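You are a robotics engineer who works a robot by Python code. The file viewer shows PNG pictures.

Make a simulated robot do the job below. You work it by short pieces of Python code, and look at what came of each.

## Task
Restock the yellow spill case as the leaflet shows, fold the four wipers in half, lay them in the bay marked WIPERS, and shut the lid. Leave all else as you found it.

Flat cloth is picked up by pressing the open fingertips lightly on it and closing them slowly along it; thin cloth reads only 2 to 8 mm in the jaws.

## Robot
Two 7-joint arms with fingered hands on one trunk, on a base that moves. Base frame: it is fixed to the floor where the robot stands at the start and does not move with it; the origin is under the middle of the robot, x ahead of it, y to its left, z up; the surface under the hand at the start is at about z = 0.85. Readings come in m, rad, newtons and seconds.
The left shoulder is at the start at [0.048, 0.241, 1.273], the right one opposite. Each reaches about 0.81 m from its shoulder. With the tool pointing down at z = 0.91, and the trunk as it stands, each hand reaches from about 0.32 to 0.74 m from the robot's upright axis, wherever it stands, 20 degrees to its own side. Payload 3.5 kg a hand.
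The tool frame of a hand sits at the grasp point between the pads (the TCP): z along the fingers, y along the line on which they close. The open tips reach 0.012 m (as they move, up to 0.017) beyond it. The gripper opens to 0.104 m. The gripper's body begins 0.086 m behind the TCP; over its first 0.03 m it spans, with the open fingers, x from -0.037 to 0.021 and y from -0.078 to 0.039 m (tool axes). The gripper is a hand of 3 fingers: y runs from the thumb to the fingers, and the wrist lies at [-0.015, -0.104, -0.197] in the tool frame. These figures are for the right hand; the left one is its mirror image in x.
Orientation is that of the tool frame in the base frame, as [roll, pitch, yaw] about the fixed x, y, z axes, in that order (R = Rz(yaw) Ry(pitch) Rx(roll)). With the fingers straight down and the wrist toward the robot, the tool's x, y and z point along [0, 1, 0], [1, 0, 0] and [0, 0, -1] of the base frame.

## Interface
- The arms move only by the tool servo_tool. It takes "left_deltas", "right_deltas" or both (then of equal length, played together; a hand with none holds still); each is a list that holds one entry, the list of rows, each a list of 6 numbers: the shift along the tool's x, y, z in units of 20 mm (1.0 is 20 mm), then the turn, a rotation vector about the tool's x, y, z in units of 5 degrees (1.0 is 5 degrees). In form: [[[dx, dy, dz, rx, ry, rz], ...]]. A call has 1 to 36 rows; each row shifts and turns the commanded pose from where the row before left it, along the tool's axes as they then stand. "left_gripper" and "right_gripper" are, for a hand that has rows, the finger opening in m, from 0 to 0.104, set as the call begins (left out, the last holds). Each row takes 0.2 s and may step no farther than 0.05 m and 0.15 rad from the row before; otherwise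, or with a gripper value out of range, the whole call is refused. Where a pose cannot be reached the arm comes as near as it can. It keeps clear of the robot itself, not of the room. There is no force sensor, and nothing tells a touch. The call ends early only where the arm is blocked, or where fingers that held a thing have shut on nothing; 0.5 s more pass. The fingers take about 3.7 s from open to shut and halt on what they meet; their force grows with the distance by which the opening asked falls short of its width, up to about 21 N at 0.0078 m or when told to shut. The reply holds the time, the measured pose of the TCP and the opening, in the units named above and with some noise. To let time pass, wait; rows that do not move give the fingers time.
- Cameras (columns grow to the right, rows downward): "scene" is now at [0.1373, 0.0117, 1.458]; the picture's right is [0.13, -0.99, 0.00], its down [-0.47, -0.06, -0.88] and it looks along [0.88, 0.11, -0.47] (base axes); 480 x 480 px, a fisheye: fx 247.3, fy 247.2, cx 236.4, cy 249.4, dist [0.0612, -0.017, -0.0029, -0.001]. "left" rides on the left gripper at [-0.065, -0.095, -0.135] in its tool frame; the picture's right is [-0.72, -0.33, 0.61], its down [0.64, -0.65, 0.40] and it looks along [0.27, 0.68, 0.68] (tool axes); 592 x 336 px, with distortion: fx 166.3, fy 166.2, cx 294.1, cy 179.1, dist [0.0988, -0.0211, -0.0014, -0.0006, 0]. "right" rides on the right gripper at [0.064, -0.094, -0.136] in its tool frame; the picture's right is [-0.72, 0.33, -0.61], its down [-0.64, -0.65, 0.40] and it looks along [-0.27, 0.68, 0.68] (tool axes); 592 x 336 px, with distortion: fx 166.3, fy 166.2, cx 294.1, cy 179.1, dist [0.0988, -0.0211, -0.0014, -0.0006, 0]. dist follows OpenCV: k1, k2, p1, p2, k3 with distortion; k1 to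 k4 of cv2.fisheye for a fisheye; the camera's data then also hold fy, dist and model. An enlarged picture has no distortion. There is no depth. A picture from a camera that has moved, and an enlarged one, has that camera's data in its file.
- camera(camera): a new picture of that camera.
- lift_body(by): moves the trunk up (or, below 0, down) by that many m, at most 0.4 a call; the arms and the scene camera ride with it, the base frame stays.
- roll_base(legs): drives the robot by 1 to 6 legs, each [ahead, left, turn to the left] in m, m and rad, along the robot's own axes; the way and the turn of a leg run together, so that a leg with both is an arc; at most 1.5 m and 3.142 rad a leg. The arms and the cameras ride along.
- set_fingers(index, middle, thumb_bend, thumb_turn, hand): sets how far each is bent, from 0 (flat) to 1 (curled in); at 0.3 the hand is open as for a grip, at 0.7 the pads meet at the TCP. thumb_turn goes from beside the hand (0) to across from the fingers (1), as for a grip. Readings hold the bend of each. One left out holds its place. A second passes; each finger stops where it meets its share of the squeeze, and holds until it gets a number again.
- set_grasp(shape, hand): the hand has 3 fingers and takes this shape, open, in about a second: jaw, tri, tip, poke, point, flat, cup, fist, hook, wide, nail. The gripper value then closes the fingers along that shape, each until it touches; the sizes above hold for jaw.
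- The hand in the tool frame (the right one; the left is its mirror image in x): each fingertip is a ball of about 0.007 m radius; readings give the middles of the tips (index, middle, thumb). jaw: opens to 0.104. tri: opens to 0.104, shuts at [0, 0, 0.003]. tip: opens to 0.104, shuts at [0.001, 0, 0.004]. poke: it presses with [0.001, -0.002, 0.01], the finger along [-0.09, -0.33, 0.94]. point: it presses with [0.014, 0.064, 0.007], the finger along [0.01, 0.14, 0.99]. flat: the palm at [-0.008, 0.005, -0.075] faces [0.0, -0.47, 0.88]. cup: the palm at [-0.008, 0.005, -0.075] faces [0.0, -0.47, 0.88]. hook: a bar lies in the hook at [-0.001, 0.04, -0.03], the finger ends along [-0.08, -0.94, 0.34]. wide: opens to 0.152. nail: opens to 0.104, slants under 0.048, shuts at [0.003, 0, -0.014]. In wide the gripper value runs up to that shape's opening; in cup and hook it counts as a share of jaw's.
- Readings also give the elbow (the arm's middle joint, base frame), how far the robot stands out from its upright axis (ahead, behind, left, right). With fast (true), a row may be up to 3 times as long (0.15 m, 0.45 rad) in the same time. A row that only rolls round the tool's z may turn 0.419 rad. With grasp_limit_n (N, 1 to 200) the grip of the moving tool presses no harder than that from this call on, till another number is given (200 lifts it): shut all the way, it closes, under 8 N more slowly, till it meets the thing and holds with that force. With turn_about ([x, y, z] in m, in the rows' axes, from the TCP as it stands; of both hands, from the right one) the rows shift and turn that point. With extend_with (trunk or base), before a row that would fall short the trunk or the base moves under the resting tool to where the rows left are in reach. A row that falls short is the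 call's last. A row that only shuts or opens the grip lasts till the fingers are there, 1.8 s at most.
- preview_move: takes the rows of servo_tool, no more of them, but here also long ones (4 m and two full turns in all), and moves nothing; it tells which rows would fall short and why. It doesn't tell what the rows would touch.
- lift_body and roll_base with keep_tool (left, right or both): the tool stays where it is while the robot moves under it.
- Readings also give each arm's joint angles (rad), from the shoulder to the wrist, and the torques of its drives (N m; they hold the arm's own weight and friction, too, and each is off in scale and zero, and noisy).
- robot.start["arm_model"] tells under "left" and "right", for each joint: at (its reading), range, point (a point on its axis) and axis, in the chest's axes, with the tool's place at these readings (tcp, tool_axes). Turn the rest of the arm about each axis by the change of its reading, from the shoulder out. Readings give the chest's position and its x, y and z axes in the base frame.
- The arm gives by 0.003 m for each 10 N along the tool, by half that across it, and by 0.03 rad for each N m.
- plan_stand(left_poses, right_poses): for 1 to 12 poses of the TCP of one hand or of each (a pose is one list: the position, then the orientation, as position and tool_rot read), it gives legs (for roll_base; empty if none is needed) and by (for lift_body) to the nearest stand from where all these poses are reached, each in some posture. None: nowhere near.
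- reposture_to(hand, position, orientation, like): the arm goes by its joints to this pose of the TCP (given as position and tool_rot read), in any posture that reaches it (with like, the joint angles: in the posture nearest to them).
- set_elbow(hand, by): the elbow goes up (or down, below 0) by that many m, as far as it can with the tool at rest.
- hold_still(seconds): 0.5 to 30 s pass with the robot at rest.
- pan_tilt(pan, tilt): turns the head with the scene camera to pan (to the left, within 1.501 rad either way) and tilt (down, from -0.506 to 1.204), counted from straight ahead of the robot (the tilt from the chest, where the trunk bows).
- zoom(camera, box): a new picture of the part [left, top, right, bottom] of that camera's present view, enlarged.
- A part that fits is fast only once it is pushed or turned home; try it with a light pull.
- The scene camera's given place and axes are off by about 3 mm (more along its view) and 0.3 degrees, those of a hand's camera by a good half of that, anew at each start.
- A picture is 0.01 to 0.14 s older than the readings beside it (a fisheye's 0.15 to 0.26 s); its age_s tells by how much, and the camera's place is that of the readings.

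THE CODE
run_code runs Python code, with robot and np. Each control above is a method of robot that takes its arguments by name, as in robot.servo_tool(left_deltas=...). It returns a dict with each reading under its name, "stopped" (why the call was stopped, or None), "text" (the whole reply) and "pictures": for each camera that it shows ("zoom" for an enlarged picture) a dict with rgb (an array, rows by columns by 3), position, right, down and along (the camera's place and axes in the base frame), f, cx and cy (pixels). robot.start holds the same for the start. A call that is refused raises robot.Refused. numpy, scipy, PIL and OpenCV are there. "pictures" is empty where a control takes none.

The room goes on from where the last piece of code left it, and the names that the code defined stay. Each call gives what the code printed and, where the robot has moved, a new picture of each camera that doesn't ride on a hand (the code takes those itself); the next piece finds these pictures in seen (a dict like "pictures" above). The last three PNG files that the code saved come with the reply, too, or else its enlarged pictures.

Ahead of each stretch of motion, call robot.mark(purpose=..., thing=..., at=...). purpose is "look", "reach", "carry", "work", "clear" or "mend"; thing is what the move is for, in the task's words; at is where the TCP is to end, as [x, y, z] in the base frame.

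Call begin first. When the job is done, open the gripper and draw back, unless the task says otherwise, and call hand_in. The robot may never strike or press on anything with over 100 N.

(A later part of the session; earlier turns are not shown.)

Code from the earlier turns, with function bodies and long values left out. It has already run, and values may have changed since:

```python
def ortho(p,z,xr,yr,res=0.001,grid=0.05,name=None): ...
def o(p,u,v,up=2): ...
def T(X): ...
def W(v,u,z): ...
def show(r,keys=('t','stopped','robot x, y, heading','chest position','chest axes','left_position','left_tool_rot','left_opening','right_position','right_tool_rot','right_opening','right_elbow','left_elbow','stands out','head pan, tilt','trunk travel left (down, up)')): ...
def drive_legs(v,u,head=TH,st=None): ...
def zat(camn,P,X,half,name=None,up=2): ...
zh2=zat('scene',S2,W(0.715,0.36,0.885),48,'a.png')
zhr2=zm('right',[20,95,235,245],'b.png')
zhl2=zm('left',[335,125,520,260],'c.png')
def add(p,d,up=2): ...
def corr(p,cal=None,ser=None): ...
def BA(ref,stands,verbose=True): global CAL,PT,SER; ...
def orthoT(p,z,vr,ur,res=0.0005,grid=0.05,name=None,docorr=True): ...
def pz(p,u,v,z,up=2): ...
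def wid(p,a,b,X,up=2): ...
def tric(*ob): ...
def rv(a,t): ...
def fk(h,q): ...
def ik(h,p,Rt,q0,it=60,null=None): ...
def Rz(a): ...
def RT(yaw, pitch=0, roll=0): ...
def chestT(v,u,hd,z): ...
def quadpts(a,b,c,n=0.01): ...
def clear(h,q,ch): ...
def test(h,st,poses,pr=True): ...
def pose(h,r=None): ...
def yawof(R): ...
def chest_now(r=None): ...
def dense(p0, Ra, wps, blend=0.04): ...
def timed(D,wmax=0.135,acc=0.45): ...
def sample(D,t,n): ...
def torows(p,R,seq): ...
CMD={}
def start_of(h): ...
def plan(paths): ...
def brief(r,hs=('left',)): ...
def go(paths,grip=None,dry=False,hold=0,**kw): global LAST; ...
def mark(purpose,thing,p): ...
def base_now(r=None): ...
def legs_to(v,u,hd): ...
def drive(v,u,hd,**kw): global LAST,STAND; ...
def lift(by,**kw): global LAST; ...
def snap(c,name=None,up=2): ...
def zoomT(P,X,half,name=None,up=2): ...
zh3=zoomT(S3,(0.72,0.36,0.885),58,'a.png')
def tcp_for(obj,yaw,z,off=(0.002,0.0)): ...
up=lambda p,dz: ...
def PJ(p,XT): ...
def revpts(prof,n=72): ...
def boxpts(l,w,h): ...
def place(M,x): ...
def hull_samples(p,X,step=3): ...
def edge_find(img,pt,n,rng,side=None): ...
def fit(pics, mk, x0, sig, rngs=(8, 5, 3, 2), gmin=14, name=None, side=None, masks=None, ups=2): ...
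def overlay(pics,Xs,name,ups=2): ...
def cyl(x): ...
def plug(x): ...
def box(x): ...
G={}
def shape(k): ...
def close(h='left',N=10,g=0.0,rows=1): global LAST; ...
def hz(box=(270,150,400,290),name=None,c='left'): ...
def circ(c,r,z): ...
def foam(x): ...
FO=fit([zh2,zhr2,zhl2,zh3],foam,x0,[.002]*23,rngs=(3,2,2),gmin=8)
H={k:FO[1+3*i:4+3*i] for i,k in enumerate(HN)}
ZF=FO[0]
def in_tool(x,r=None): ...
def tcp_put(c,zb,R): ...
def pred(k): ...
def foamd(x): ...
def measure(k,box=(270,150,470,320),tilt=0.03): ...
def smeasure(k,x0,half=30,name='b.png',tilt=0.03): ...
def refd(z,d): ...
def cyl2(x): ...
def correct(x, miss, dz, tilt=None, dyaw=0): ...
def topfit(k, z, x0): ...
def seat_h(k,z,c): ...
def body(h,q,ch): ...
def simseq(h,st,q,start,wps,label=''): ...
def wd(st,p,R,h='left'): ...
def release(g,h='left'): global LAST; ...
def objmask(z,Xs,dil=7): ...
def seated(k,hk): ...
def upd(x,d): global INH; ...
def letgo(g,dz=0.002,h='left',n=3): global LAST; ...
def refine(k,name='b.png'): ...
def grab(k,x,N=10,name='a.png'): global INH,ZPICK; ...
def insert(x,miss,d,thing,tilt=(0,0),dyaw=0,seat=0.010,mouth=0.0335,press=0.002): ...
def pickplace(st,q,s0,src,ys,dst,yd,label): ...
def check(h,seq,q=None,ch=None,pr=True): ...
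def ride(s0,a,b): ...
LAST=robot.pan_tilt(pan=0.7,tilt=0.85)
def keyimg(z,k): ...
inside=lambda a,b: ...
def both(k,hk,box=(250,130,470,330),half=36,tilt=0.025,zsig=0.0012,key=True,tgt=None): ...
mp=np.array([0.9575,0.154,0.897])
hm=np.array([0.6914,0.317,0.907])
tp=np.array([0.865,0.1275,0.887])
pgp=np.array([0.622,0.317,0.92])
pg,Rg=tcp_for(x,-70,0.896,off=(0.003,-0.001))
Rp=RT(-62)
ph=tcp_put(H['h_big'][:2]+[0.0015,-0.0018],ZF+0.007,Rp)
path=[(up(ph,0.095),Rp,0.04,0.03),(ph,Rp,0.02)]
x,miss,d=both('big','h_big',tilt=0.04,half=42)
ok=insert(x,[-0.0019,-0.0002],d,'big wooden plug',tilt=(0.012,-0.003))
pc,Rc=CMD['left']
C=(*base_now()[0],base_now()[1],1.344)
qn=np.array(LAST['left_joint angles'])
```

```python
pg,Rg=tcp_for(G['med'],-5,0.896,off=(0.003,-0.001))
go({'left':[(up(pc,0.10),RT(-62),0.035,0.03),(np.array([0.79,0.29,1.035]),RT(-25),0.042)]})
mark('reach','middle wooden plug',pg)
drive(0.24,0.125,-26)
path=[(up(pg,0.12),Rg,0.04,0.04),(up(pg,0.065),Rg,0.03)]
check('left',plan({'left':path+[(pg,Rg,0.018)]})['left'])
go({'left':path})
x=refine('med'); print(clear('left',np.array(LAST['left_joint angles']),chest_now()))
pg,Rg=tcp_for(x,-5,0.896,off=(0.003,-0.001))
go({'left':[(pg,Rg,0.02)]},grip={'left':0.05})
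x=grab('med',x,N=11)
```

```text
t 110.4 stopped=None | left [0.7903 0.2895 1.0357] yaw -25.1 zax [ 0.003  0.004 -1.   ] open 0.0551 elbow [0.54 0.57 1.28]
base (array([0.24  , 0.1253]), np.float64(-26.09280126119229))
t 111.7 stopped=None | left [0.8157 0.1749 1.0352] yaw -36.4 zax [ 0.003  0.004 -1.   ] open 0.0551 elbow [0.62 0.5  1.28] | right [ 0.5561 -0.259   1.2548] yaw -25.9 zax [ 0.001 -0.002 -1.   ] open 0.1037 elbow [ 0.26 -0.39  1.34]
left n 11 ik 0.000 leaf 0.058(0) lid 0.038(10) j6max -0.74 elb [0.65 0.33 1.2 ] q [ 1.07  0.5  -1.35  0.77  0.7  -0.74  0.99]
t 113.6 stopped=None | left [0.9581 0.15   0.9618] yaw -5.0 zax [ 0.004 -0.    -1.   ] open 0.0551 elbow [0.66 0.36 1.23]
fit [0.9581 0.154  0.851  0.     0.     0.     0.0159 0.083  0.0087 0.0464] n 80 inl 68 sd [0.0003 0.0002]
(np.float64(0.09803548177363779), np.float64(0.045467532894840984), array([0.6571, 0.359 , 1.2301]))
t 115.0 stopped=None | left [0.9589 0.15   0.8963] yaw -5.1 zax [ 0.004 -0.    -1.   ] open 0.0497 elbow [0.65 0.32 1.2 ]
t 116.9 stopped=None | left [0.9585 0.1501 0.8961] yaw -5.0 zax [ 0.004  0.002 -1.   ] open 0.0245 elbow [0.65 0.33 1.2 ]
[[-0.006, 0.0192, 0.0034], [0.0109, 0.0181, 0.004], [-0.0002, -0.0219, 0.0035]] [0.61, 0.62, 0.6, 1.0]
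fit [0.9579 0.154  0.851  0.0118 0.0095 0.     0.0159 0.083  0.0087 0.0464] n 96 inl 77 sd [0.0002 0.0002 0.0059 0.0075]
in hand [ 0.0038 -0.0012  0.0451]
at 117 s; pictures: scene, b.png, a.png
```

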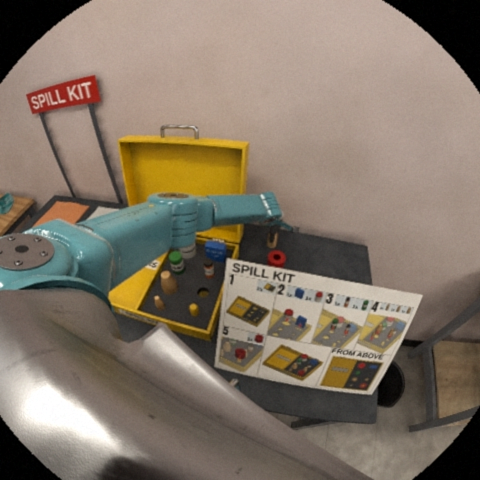

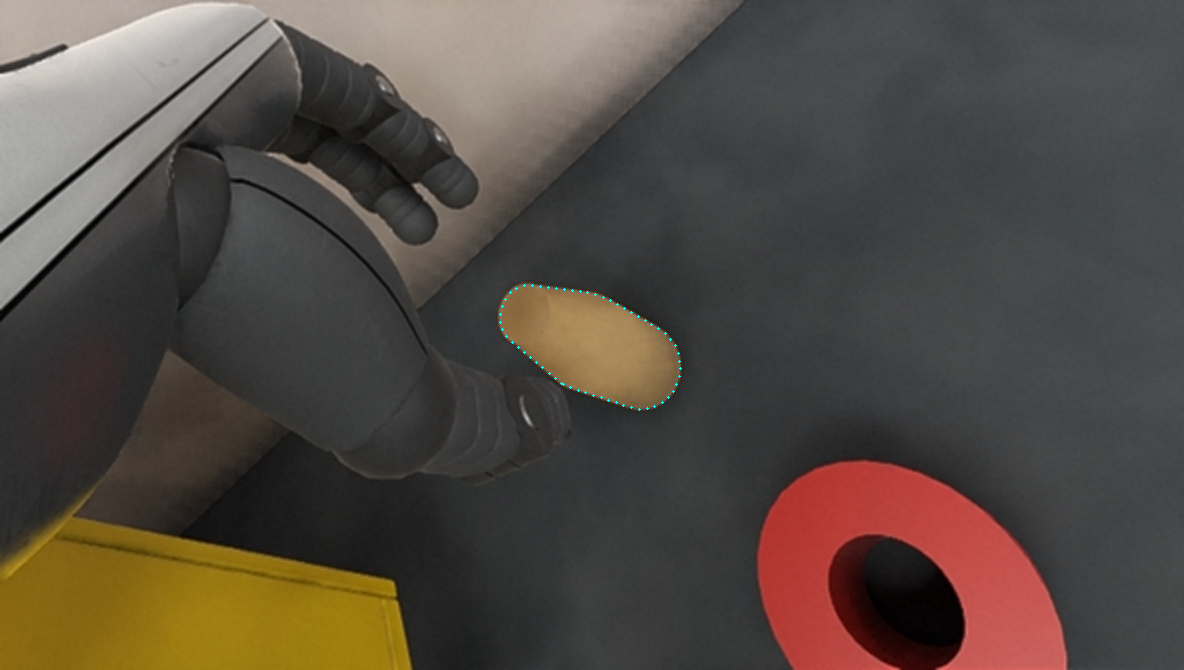

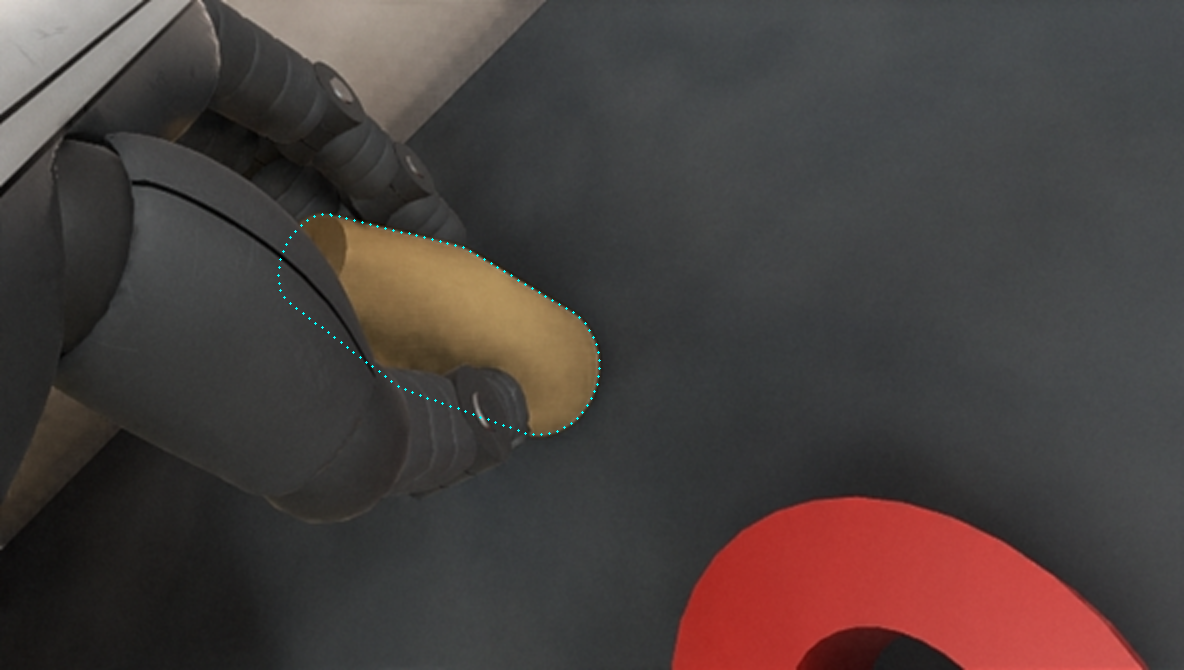

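```python
Rp=RT(-43); ph=tcp_put(H['h_med'][:2]+[0.0018,-0.001],ZF+0.007,Rp)
mark('carry','middle wooden plug',tcp_put(H['h_med'],0.861,Rp))
path=[(up(pg,0.11),Rg,0.032,0.05),(np.array([0.80,0.2,1.04]),RT(-28),0.045,0.07),(up(ph,0.09),Rp,0.04,0.03),(ph,Rp,0.02)]
check('left',plan({'left':path})['left'])
go({'left':path}); print(LAST['left_joint angles'],'err',pose('left')[0]-CMD['left'][0])
x,miss,d=both('med','h_med',tilt=0.04,half=42)
```

```text
left n 16 ik 0.000 leaf 0.040(7) lid 0.039(0) j6max -0.42 elb [0.53 0.58 1.32] q [ 0.82  1.55 -1.6   2.13  0.28 -0.42  1.1 ]
t 120.5 stopped=None | left [0.6912 0.3119 0.9351] yaw -42.9 zax [-0.001  0.001 -1.   ] open 0.0256 elbow [0.53 0.58 1.32]
[0.796, 1.548, -1.58, 2.135, 0.288, -0.428, 1.093] err [-0.0003 -0.0006 -0.0008]
fit [ 0.0013 -0.0004  0.0001  0.0002] n 6 inl 6 sd [0.0006 0.0014 0.0007 0.003 ]
fit [ 0.0002 -0.0006 -0.      0.0001] n 21 inl 21 sd [0.0005 0.0004 0.0007 0.003 ]
fit [ 0.6915  0.3157  0.8901  0.0159  0.0131 -0.662   0.0159  0.083   0.0087  0.0464] n 62 inl 55 sd [0.0006 0.0003 0.0011 0.0068 0.0202]
fit [ 0.6903  0.3162  0.8935  0.0062  0.0102 -0.662   0.0159  0.083   0.0087  0.0464] n 157 inl 110 sd [0.0003 0.0002 0.0005 0.0039 0.0062]
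pred miss [ 0.0001 -0.0011] hand only: miss [ 0.0001 -0.0014] h 0.0063 [0.0159 0.0131] | joint: miss [-0.0012 -0.0009] h 0.0097 tilt [0.0062 0.0102]
at 121 s; pictures: scene, a.png
```

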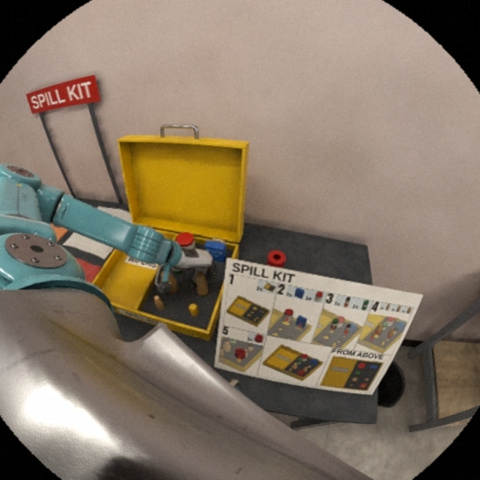

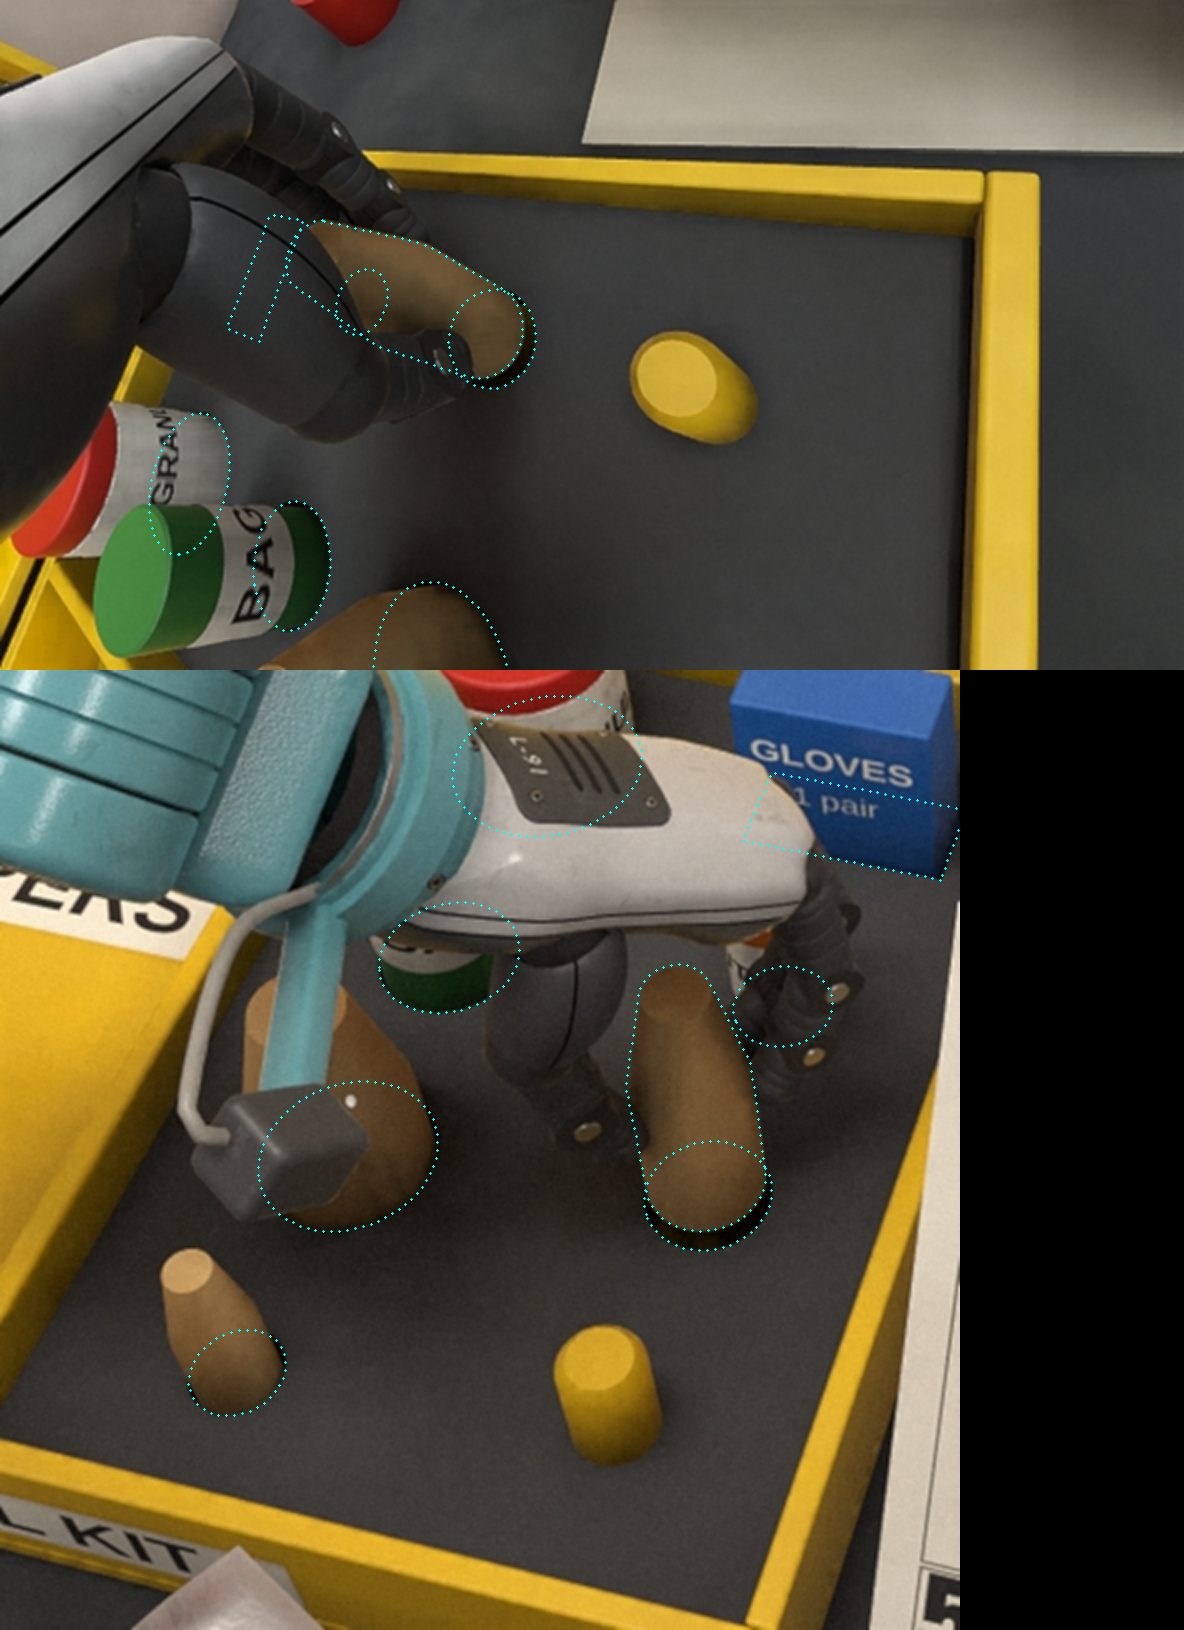

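```python
zpeg=refd(hz((300,180,430,290)),d)
ok=insert(x,[-0.0005,-0.0011],d,'middle wooden plug',tilt=(0.009,0.01))
assert ok
seated('med','h_med'); pc,Rc=CMD['left']
mark('clear','middle wooden plug',up(pc,0.10))
letgo(0.042,0.002,n=3)
def pegm(x): return [revpts([(0,x[3]),(x[4]-x[6],x[3]),(x[4],x[5])])+x[:3]]
PG=fit([zpeg,zh2,zh3,zhr2,zhl2],pegm,[.6217,.3167,ZF,.0117,.035,.009,.004],[.002,.002,0,.001,.002,.001,.002],rngs=(5,3,2))
overlay([zpeg,zh3],pegm(PG),'a.png')
```

```text
t 121.6 stopped=None | left [0.691  0.3131 0.9223] yaw -42.9 zax [ 0.008 -0.004 -1.   ] open 0.0256 elbow [0.54 0.58 1.31]
mouth err [-0.0003 -0.0003  0.0005]
t 122.8 stopped=None | left [0.6915 0.3134 0.9051] yaw -42.8 zax [ 0.01  -0.005 -1.   ] open 0.0259 elbow [0.54 0.58 1.3 ]
home err [ 0.0002 -0.      0.0018] seat 0.009000000000000008
t 123.9 stopped=None | left [0.6914 0.3133 0.9056] yaw -42.8 zax [ 0.008 -0.004 -1.   ] open 0.0403 elbow [0.54 0.58 1.3 ]
fit [0.6214 0.3167 0.8838 0.0115 0.0343 0.0089 0.0044] n 274 inl 271 sd [0.0001 0.0001 0.0001 0.0011 0.0007 0.0012]
at 124 s; pictures: scene, a.png
```

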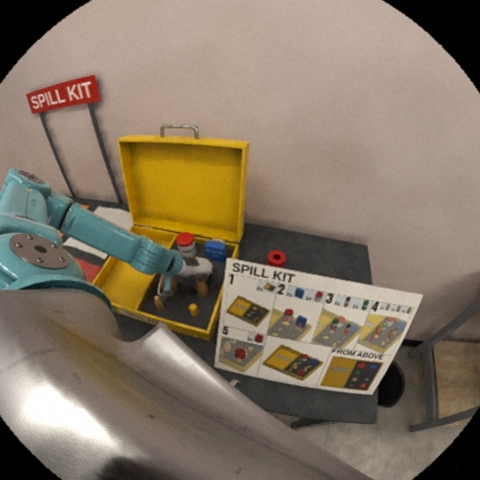

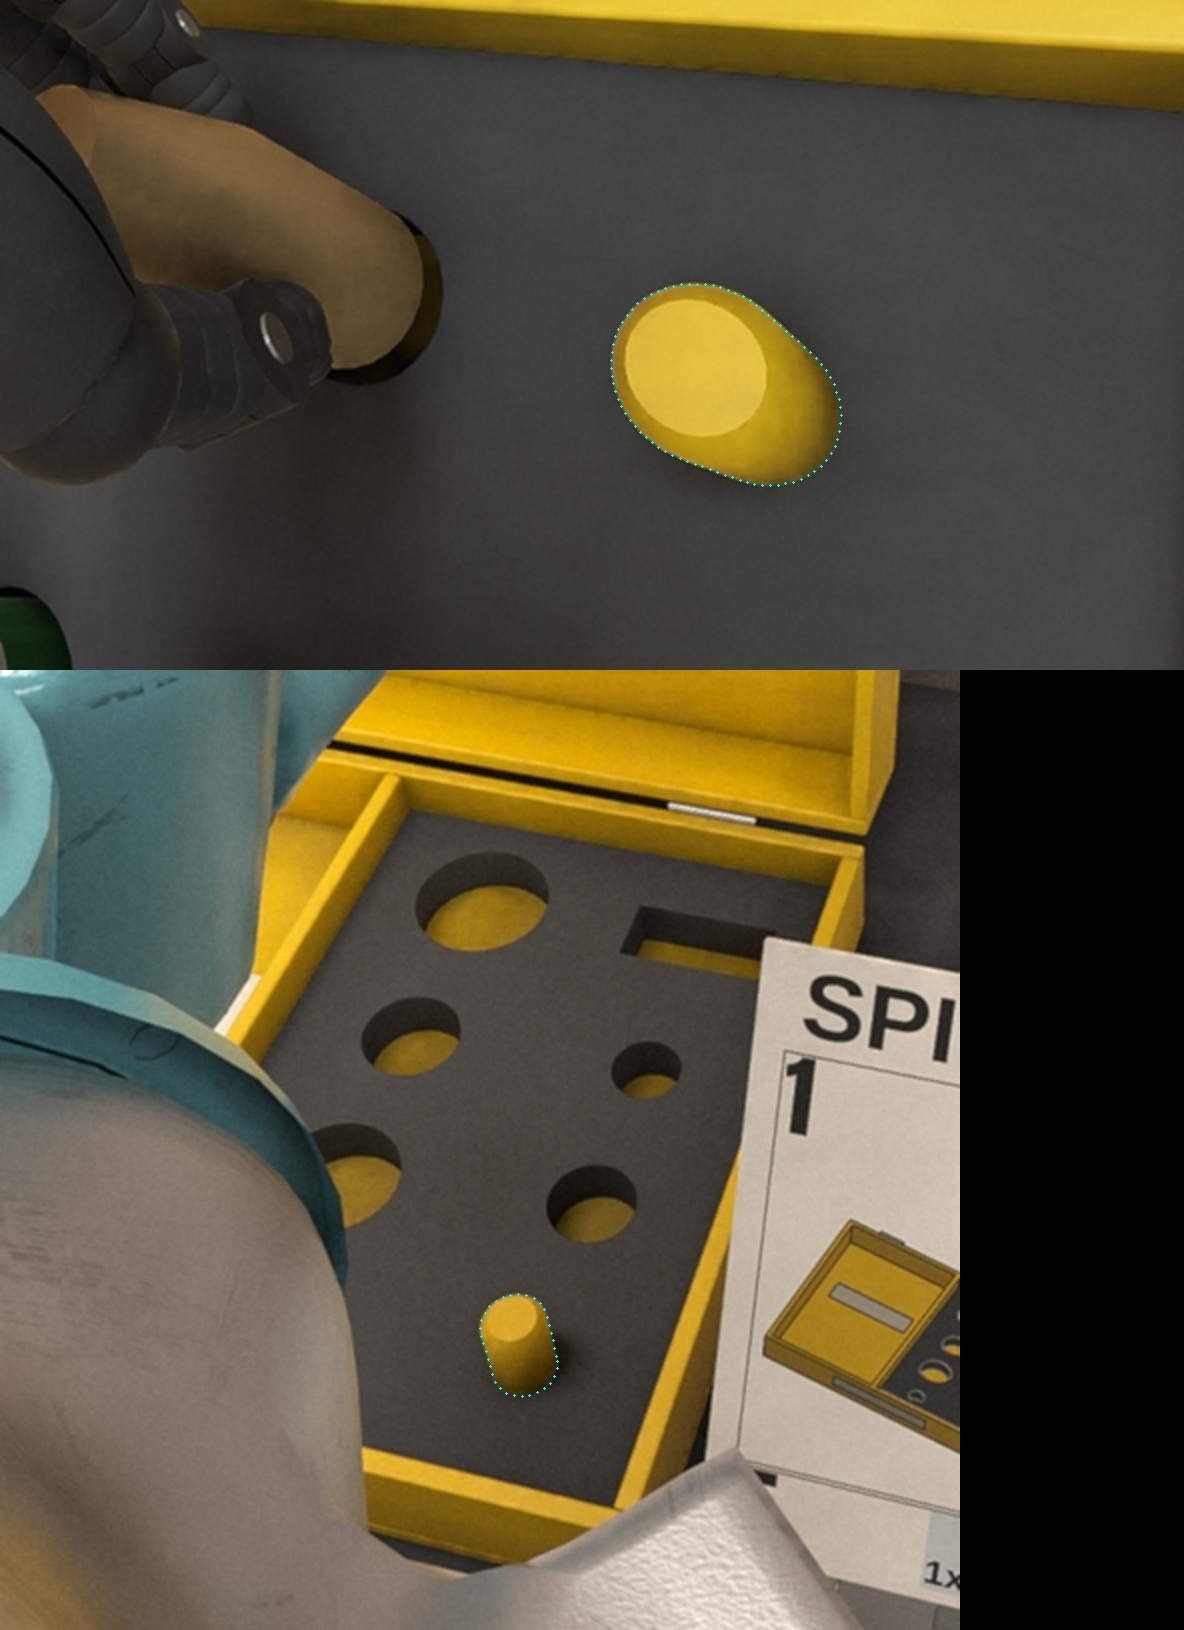

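```python
pg,Rg=tcp_for(G['tape'],-50,0.888,off=(0.003,-0.001))
mark('reach','red tape roll',pg)
go({'left':[(up(pc,0.115),RT(-43),0.035,0.025),(np.array([0.80,0.21,1.025]),RT(-48),0.045,0.05),(up(pg,0.095),Rg,0.04)]}) if check('left',plan({'left':[(up(pc,0.115),RT(-43),0.035,0.025),(np.array([0.80,0.21,1.025]),RT(-48),0.045,0.05),(up(pg,0.095),Rg,0.04),(pg,Rg,0.02)]})['left']) is not None else None
x=refine('tape'); pg,Rg=tcp_for(x,-50,0.888,off=(0.003,-0.001))
go({'left':[(up(pg,0.04),Rg,0.014,0.005),(pg,Rg,0.018)]},grip={'left':0.076})
x=grab('tape',x,N=11)
B=(*base_now()[0],base_now()[1],1.344); qn=np.array(LAST['left_joint angles'])
for C3 in [(0.19,0.2,-8,1.344),(0.17,0.22,-5,1.344)]:
    q,s0=simseq('left',B,qn,CMD['left'],[(up(pg,0.09),Rg,0.035),(np.array([0.78,0.13,1.05]),RT(-68),0.04)],'up')
    s0=ride(s0,B,C3)
    q,s0=simseq('left',C3,q,s0,[(up(pgp,0.11),RT(-55),0.04),(pgp,RT(-55),0.02)],'tape put')
```

```text
left n 15 ik 0.000 leaf 0.033(6) lid 0.058(14) j6max -0.40 elb [0.63 0.4  1.2 ] q [ 0.95  0.74 -1.33  1.19  1.13 -0.55  0.1 ]
t 126.5 stopped=None | left [0.8629 0.124  0.9829] yaw -49.9 zax [ 0.002  0.001 -1.   ] open 0.0425 elbow [0.64 0.43 1.25]
fit [0.866  0.1273 0.851  0.     0.     0.     0.028  0.0479] n 91 inl 88 sd [0.0002 0.0002]
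t 128.5 stopped=None | left [0.864  0.1239 0.8873] yaw -49.8 zax [ 0.002  0.001 -1.   ] open 0.0742 elbow [0.64 0.4  1.21]
t 130.2 stopped=None | left [0.8641 0.124  0.8874] yaw -49.8 zax [ 0.002  0.001 -1.   ] open 0.0490 elbow [0.64 0.4  1.21]
[[-0.0061, 0.0312, 0.0037], [0.0119, 0.031, 0.0044], [0.0009, -0.0322, 0.0038]] [0.51, 0.51, 0.5, 1.0]
fit [0.866  0.127  0.851  0.0017 0.0001 0.     0.028  0.0479] n 107 inl 100 sd [0.0002 0.0002 0.0061 0.0085]
in hand [ 0.0033 -0.0011  0.0364]
up left n 7 ik 0.000 leaf 0.049(4) lid 0.060(0) j6max -0.55 elb [0.63 0.48 1.28] q [ 1.21  1.07 -1.36  1.84  1.32 -0.83  0.03]
   ride to [0.702 0.373 1.05 ] -50
tape put left n 9 ik 0.000 leaf 0.048(3) lid 0.176(0) j6max -0.62 elb [0.45 0.64 1.22] q [ 0.93  0.95 -1.49  1.89  0.83 -0.62  0.31]
up left n 7 ik 0.000 leaf 0.049(4) lid 0.060(0) j6max -0.55 elb [0.63 0.48 1.28] q [ 1.21  1.07 -1.36  1.84  1.32 -0.83  0.03]
   ride to [0.672 0.419 1.05 ] -47
tape put left n 10 ik 0.000 leaf 0.048(4) lid 0.197(0) j6max -0.65 elb [0.43 0.64 1.21] q [ 0.99  0.8  -1.49  1.76  0.92 -0.65  0.22]
at 130 s; pictures: scene, b.png, a.png
```

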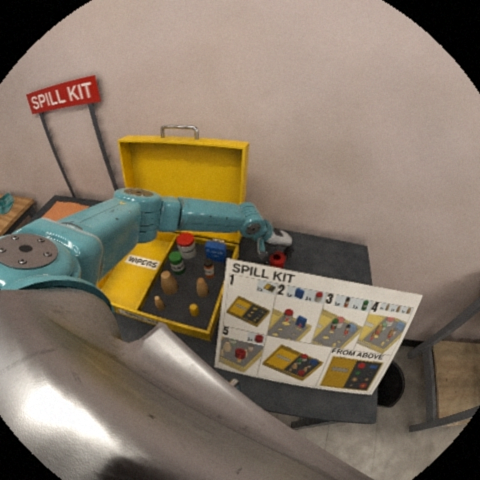

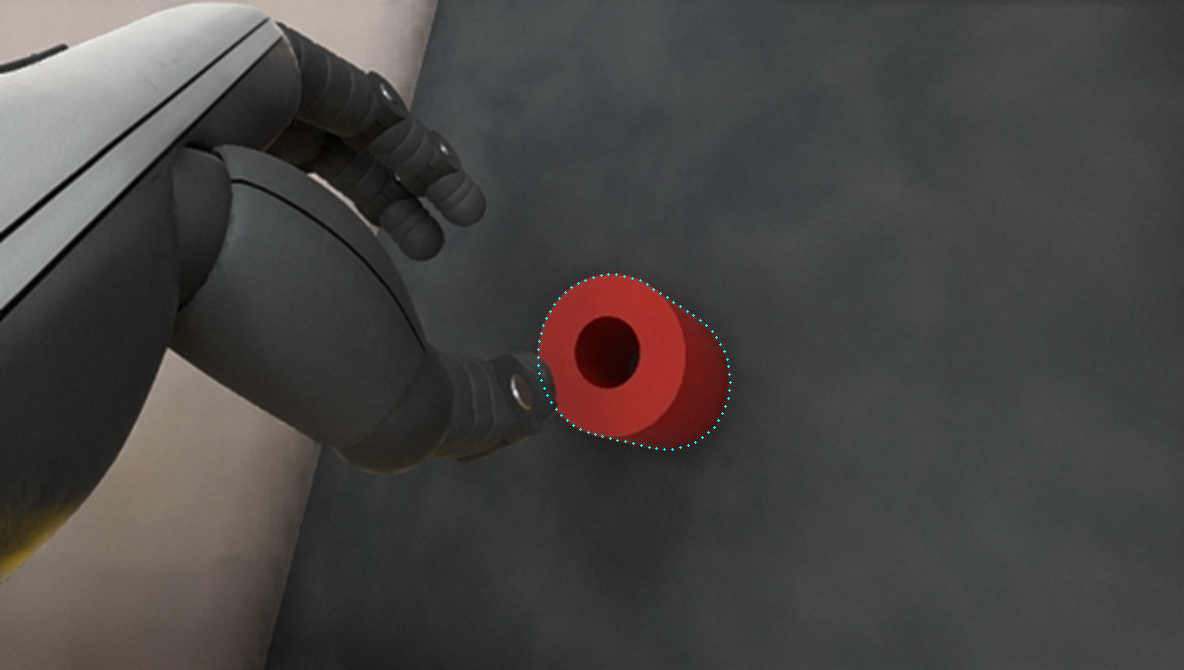

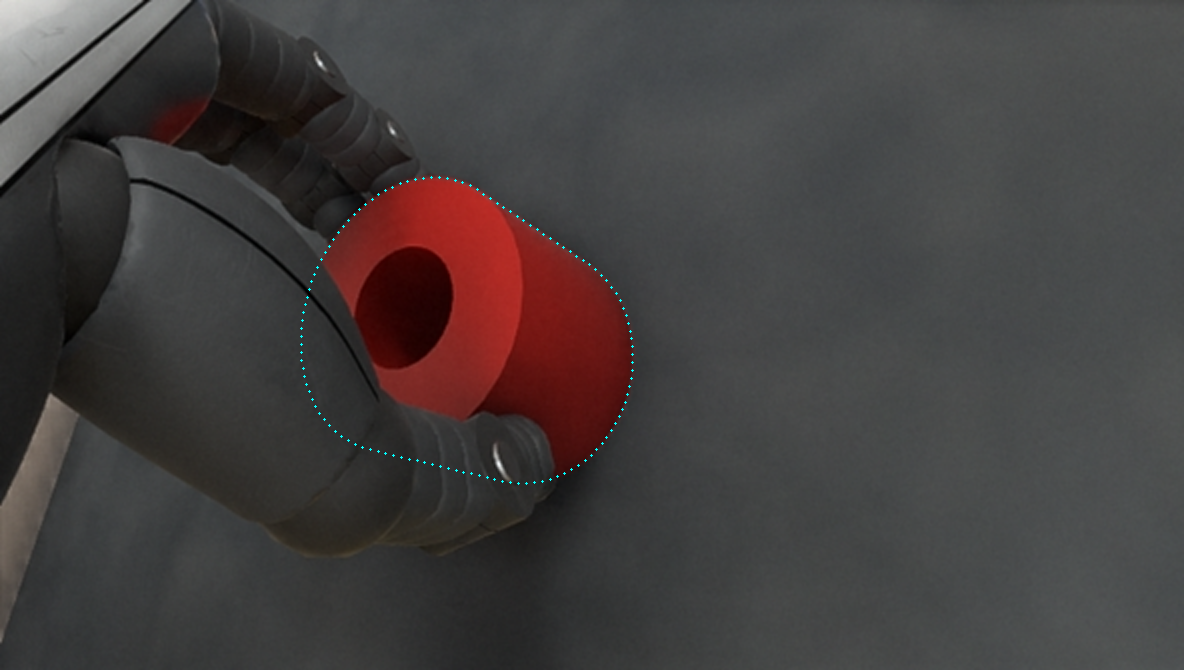

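```python
Rp=RT(-55); ph=tcp_put(PG[:2]+[0.002,-0.0012],0.927,Rp)
mark('carry','red tape roll',tcp_put(PG[:2],ZF,Rp))
go({'left':[(up(pg,0.09),Rg,0.032,0.04),(np.array([0.78,0.11,1.05]),RT(-70),0.042)]})
drive(0.18,0.2,-11)
path=[(up(ph,0.05),Rp,0.035,0.025),(ph,Rp,0.018)]
check('left',plan({'left':path})['left'])
go({'left':path}); print(LAST['left_joint angles'],'err',pose('left')[0]-CMD['left'][0])
x0=pred('tape'); z=hz((270,140,430,300)); S=snap('scene'); zs=zoomT(S,(0.62,0.33,0.93),32)
res=[]
for p in (z,zs):
    xt=fit([keyimg(p,'plug')] if 0 else [p],cyl,x0,[.003,.003,.001,.03,.03,0,0,0],rngs=(10,6,3,2))
    pp_=fit([p],pegm,PG,[.003,.003,0,0,0,0,0],rngs=(8,5,3,2),masks=[objmask(p,cyl(xt),7)])
    print('miss',xt[:2]-pp_[:2]); res.append((xt,pp_))
overlay([z],cyl(res[0][0])+pegm(res[0][1]),'a.png'); overlay([zs],cyl(res[1][0])+pegm(res[1][1]),'b.png')
```

```text
t 132.1 stopped=None | left [0.7798 0.1097 1.0497] yaw -70.1 zax [ 0. -0. -1.] open 0.0482 elbow [0.64 0.46 1.28]
base (array([0.1794, 0.1987]), np.float64(-11.172611417169009))
t 134.0 stopped=None | left [0.7054 0.3231 1.0493] yaw -55.1 zax [-0.002 -0.001 -1.   ] open 0.0482 elbow [0.48 0.63 1.28] | right [ 0.5841 -0.0913  1.2547] yaw -11.0 zax [ 0.001 -0.002 -1.   ] open 0.1037 elbow [ 0.33 -0.3   1.34]
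left n 7 ik 0.000 leaf 0.043(3) lid 0.174(0) j6max -0.69 elb [0.45 0.64 1.24] q [ 1.    1.06 -1.46  2.    0.9  -0.69  0.35]
t 135.9 stopped=None | left [0.6208 0.3129 0.9635] yaw -55.1 zax [-0.004 -0.002 -1.   ] open 0.0482 elbow [0.45 0.64 1.24]
[0.972, 1.054, -1.429, 2.002, 0.906, -0.7, 0.326] err [-0.0005  0.0003  0.0001]
fit [ 0.6222  0.3161  0.9273 -0.0002  0.0076 -0.093   0.028   0.0479] n 94 inl 88 sd [0.0003 0.0003 0.0006 0.0131 0.0195]
Traceback (most recent call last):
  File "code64", line 13, in <module>
    pp_=fit([p],pegm,PG,[.003,.003,0,0,0,0,0],rngs=(8,5,3,2),masks=[objmask(p,cyl(xt),7)])
  File "code23", line 56, in fit
    s=least_squares(res,x[fr],x_scale=sig[fr]); x[fr]=s.x
  File "code23", line 51, in res
    e=E[(E[:,0]==ip)&(E[:,1]==j)]; uv=PJ(p,X)
         ~^^^^^
IndexError: too many indices for array: array is 1-dimensional, but 2 were indexed
at 136 s; pictures: scene, 234_zoom.png, 236_zoom.png
```

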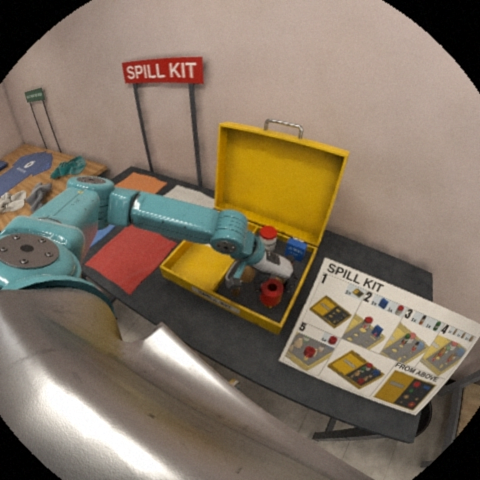

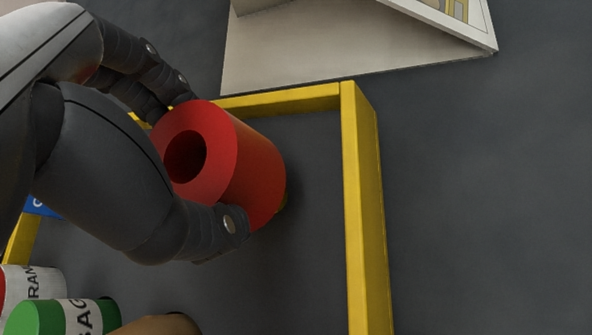

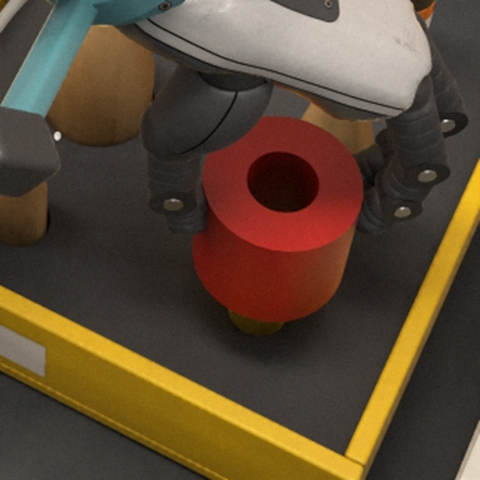

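```python
xh=xt
xs=fit([keyimg(zs,'tape')],cyl,x0,[.003,.003,.0007,.02,.02,0,0,0],rngs=(10,6,3,2),side=inside,gmin=40)
pp_=fit([zs],pegm,PG,[.003,.003,0,0,0,0,0],rngs=(8,5,3,2),gmin=6,masks=[objmask(zs,cyl(xs),7)])
print('miss',xs[:2]-pp_[:2]); overlay([zs],cyl(xs)+pegm(pp_)+foam(FO),'b.png'); overlay([z],cyl(xh)+pegm(PG+[.002,-.0013,0,0,0,0,0])+foamd([.002,-.0013,0,0]),'a.png')
```

```text
fit [ 0.6182  0.3151  0.9277  0.0054  0.0378 -0.093   0.028   0.0479] n 172 inl 122 sd [0.0004 0.0002 0.0006 0.0057 0.0116]
fit [0.6211 0.3155 0.8838 0.0115 0.0343 0.0089 0.0044] n 21 inl 21 sd [0.0002 0.0003]
miss [-0.003  -0.0004]
at 136 s; pictures: b.png, a.png
```

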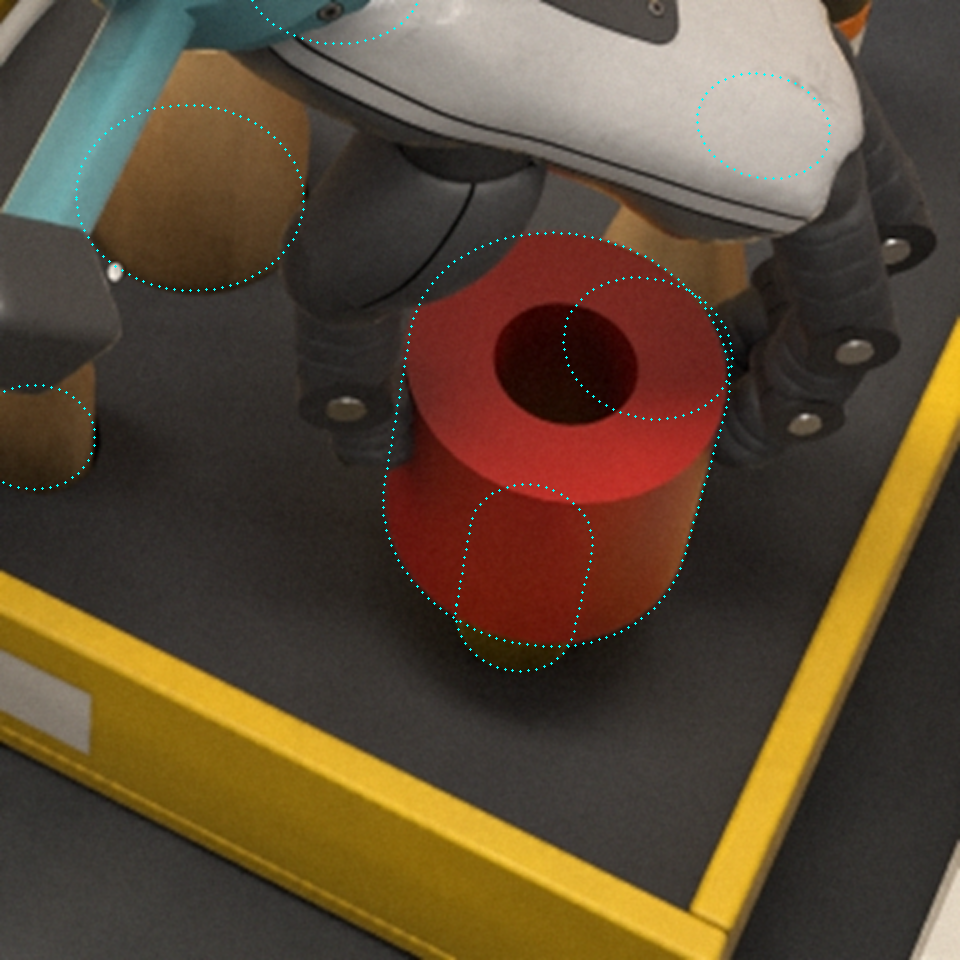

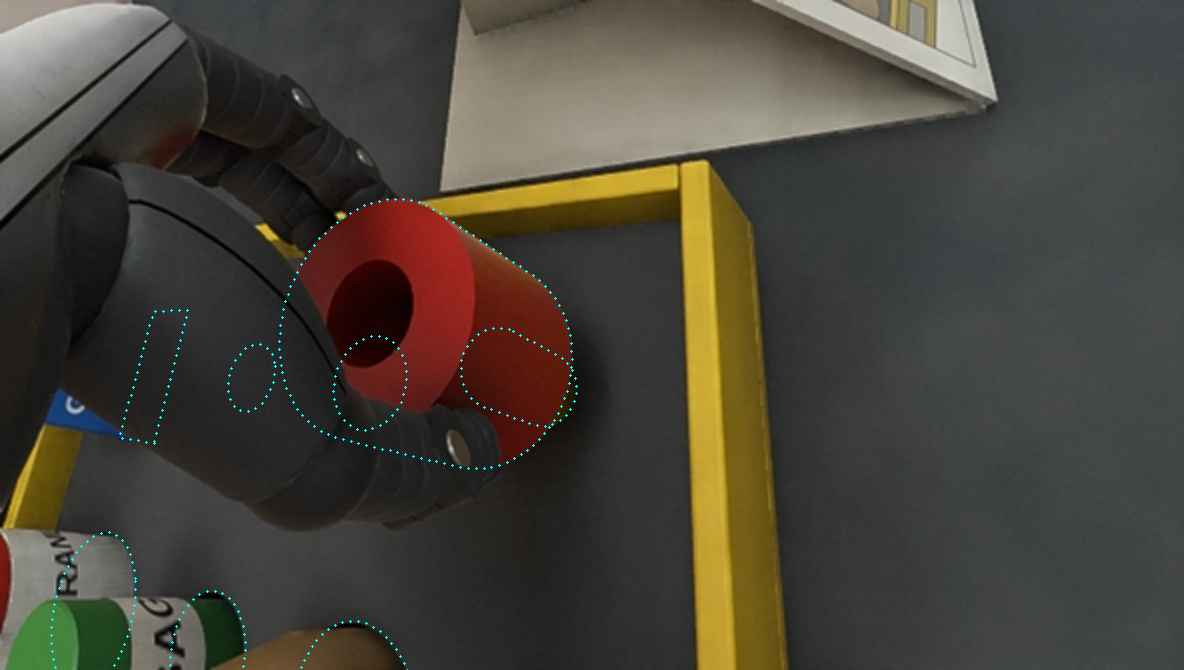

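```python
ok=insert(xh,[-0.0017,0.0002],np.zeros(4),'red tape roll',tilt=(0.0,0.008),seat=0.0333,mouth=0.066,press=0.002)
z=hz((270,140,430,300),'a.png'); zs=zoomT(S,(0.65,0.35,0.92),45,'b.png')
```

```text
t 137.2 stopped=None | left [0.6224 0.313  0.9459] yaw -55.1 zax [ 0.004  0.002 -1.   ] open 0.0482 elbow [0.45 0.64 1.23]
mouth err [ 0.0002  0.0003 -0.0006]
t 138.6 stopped=None | left [0.6228 0.3128 0.921 ] yaw -55.1 zax [ 0.008  0.001 -1.   ] open 0.0479 elbow [0.45 0.63 1.22]
home err [0.0006 0.     0.0022] seat 0.033600000000000074
at 139 s; pictures: scene, a.png, b.png
```

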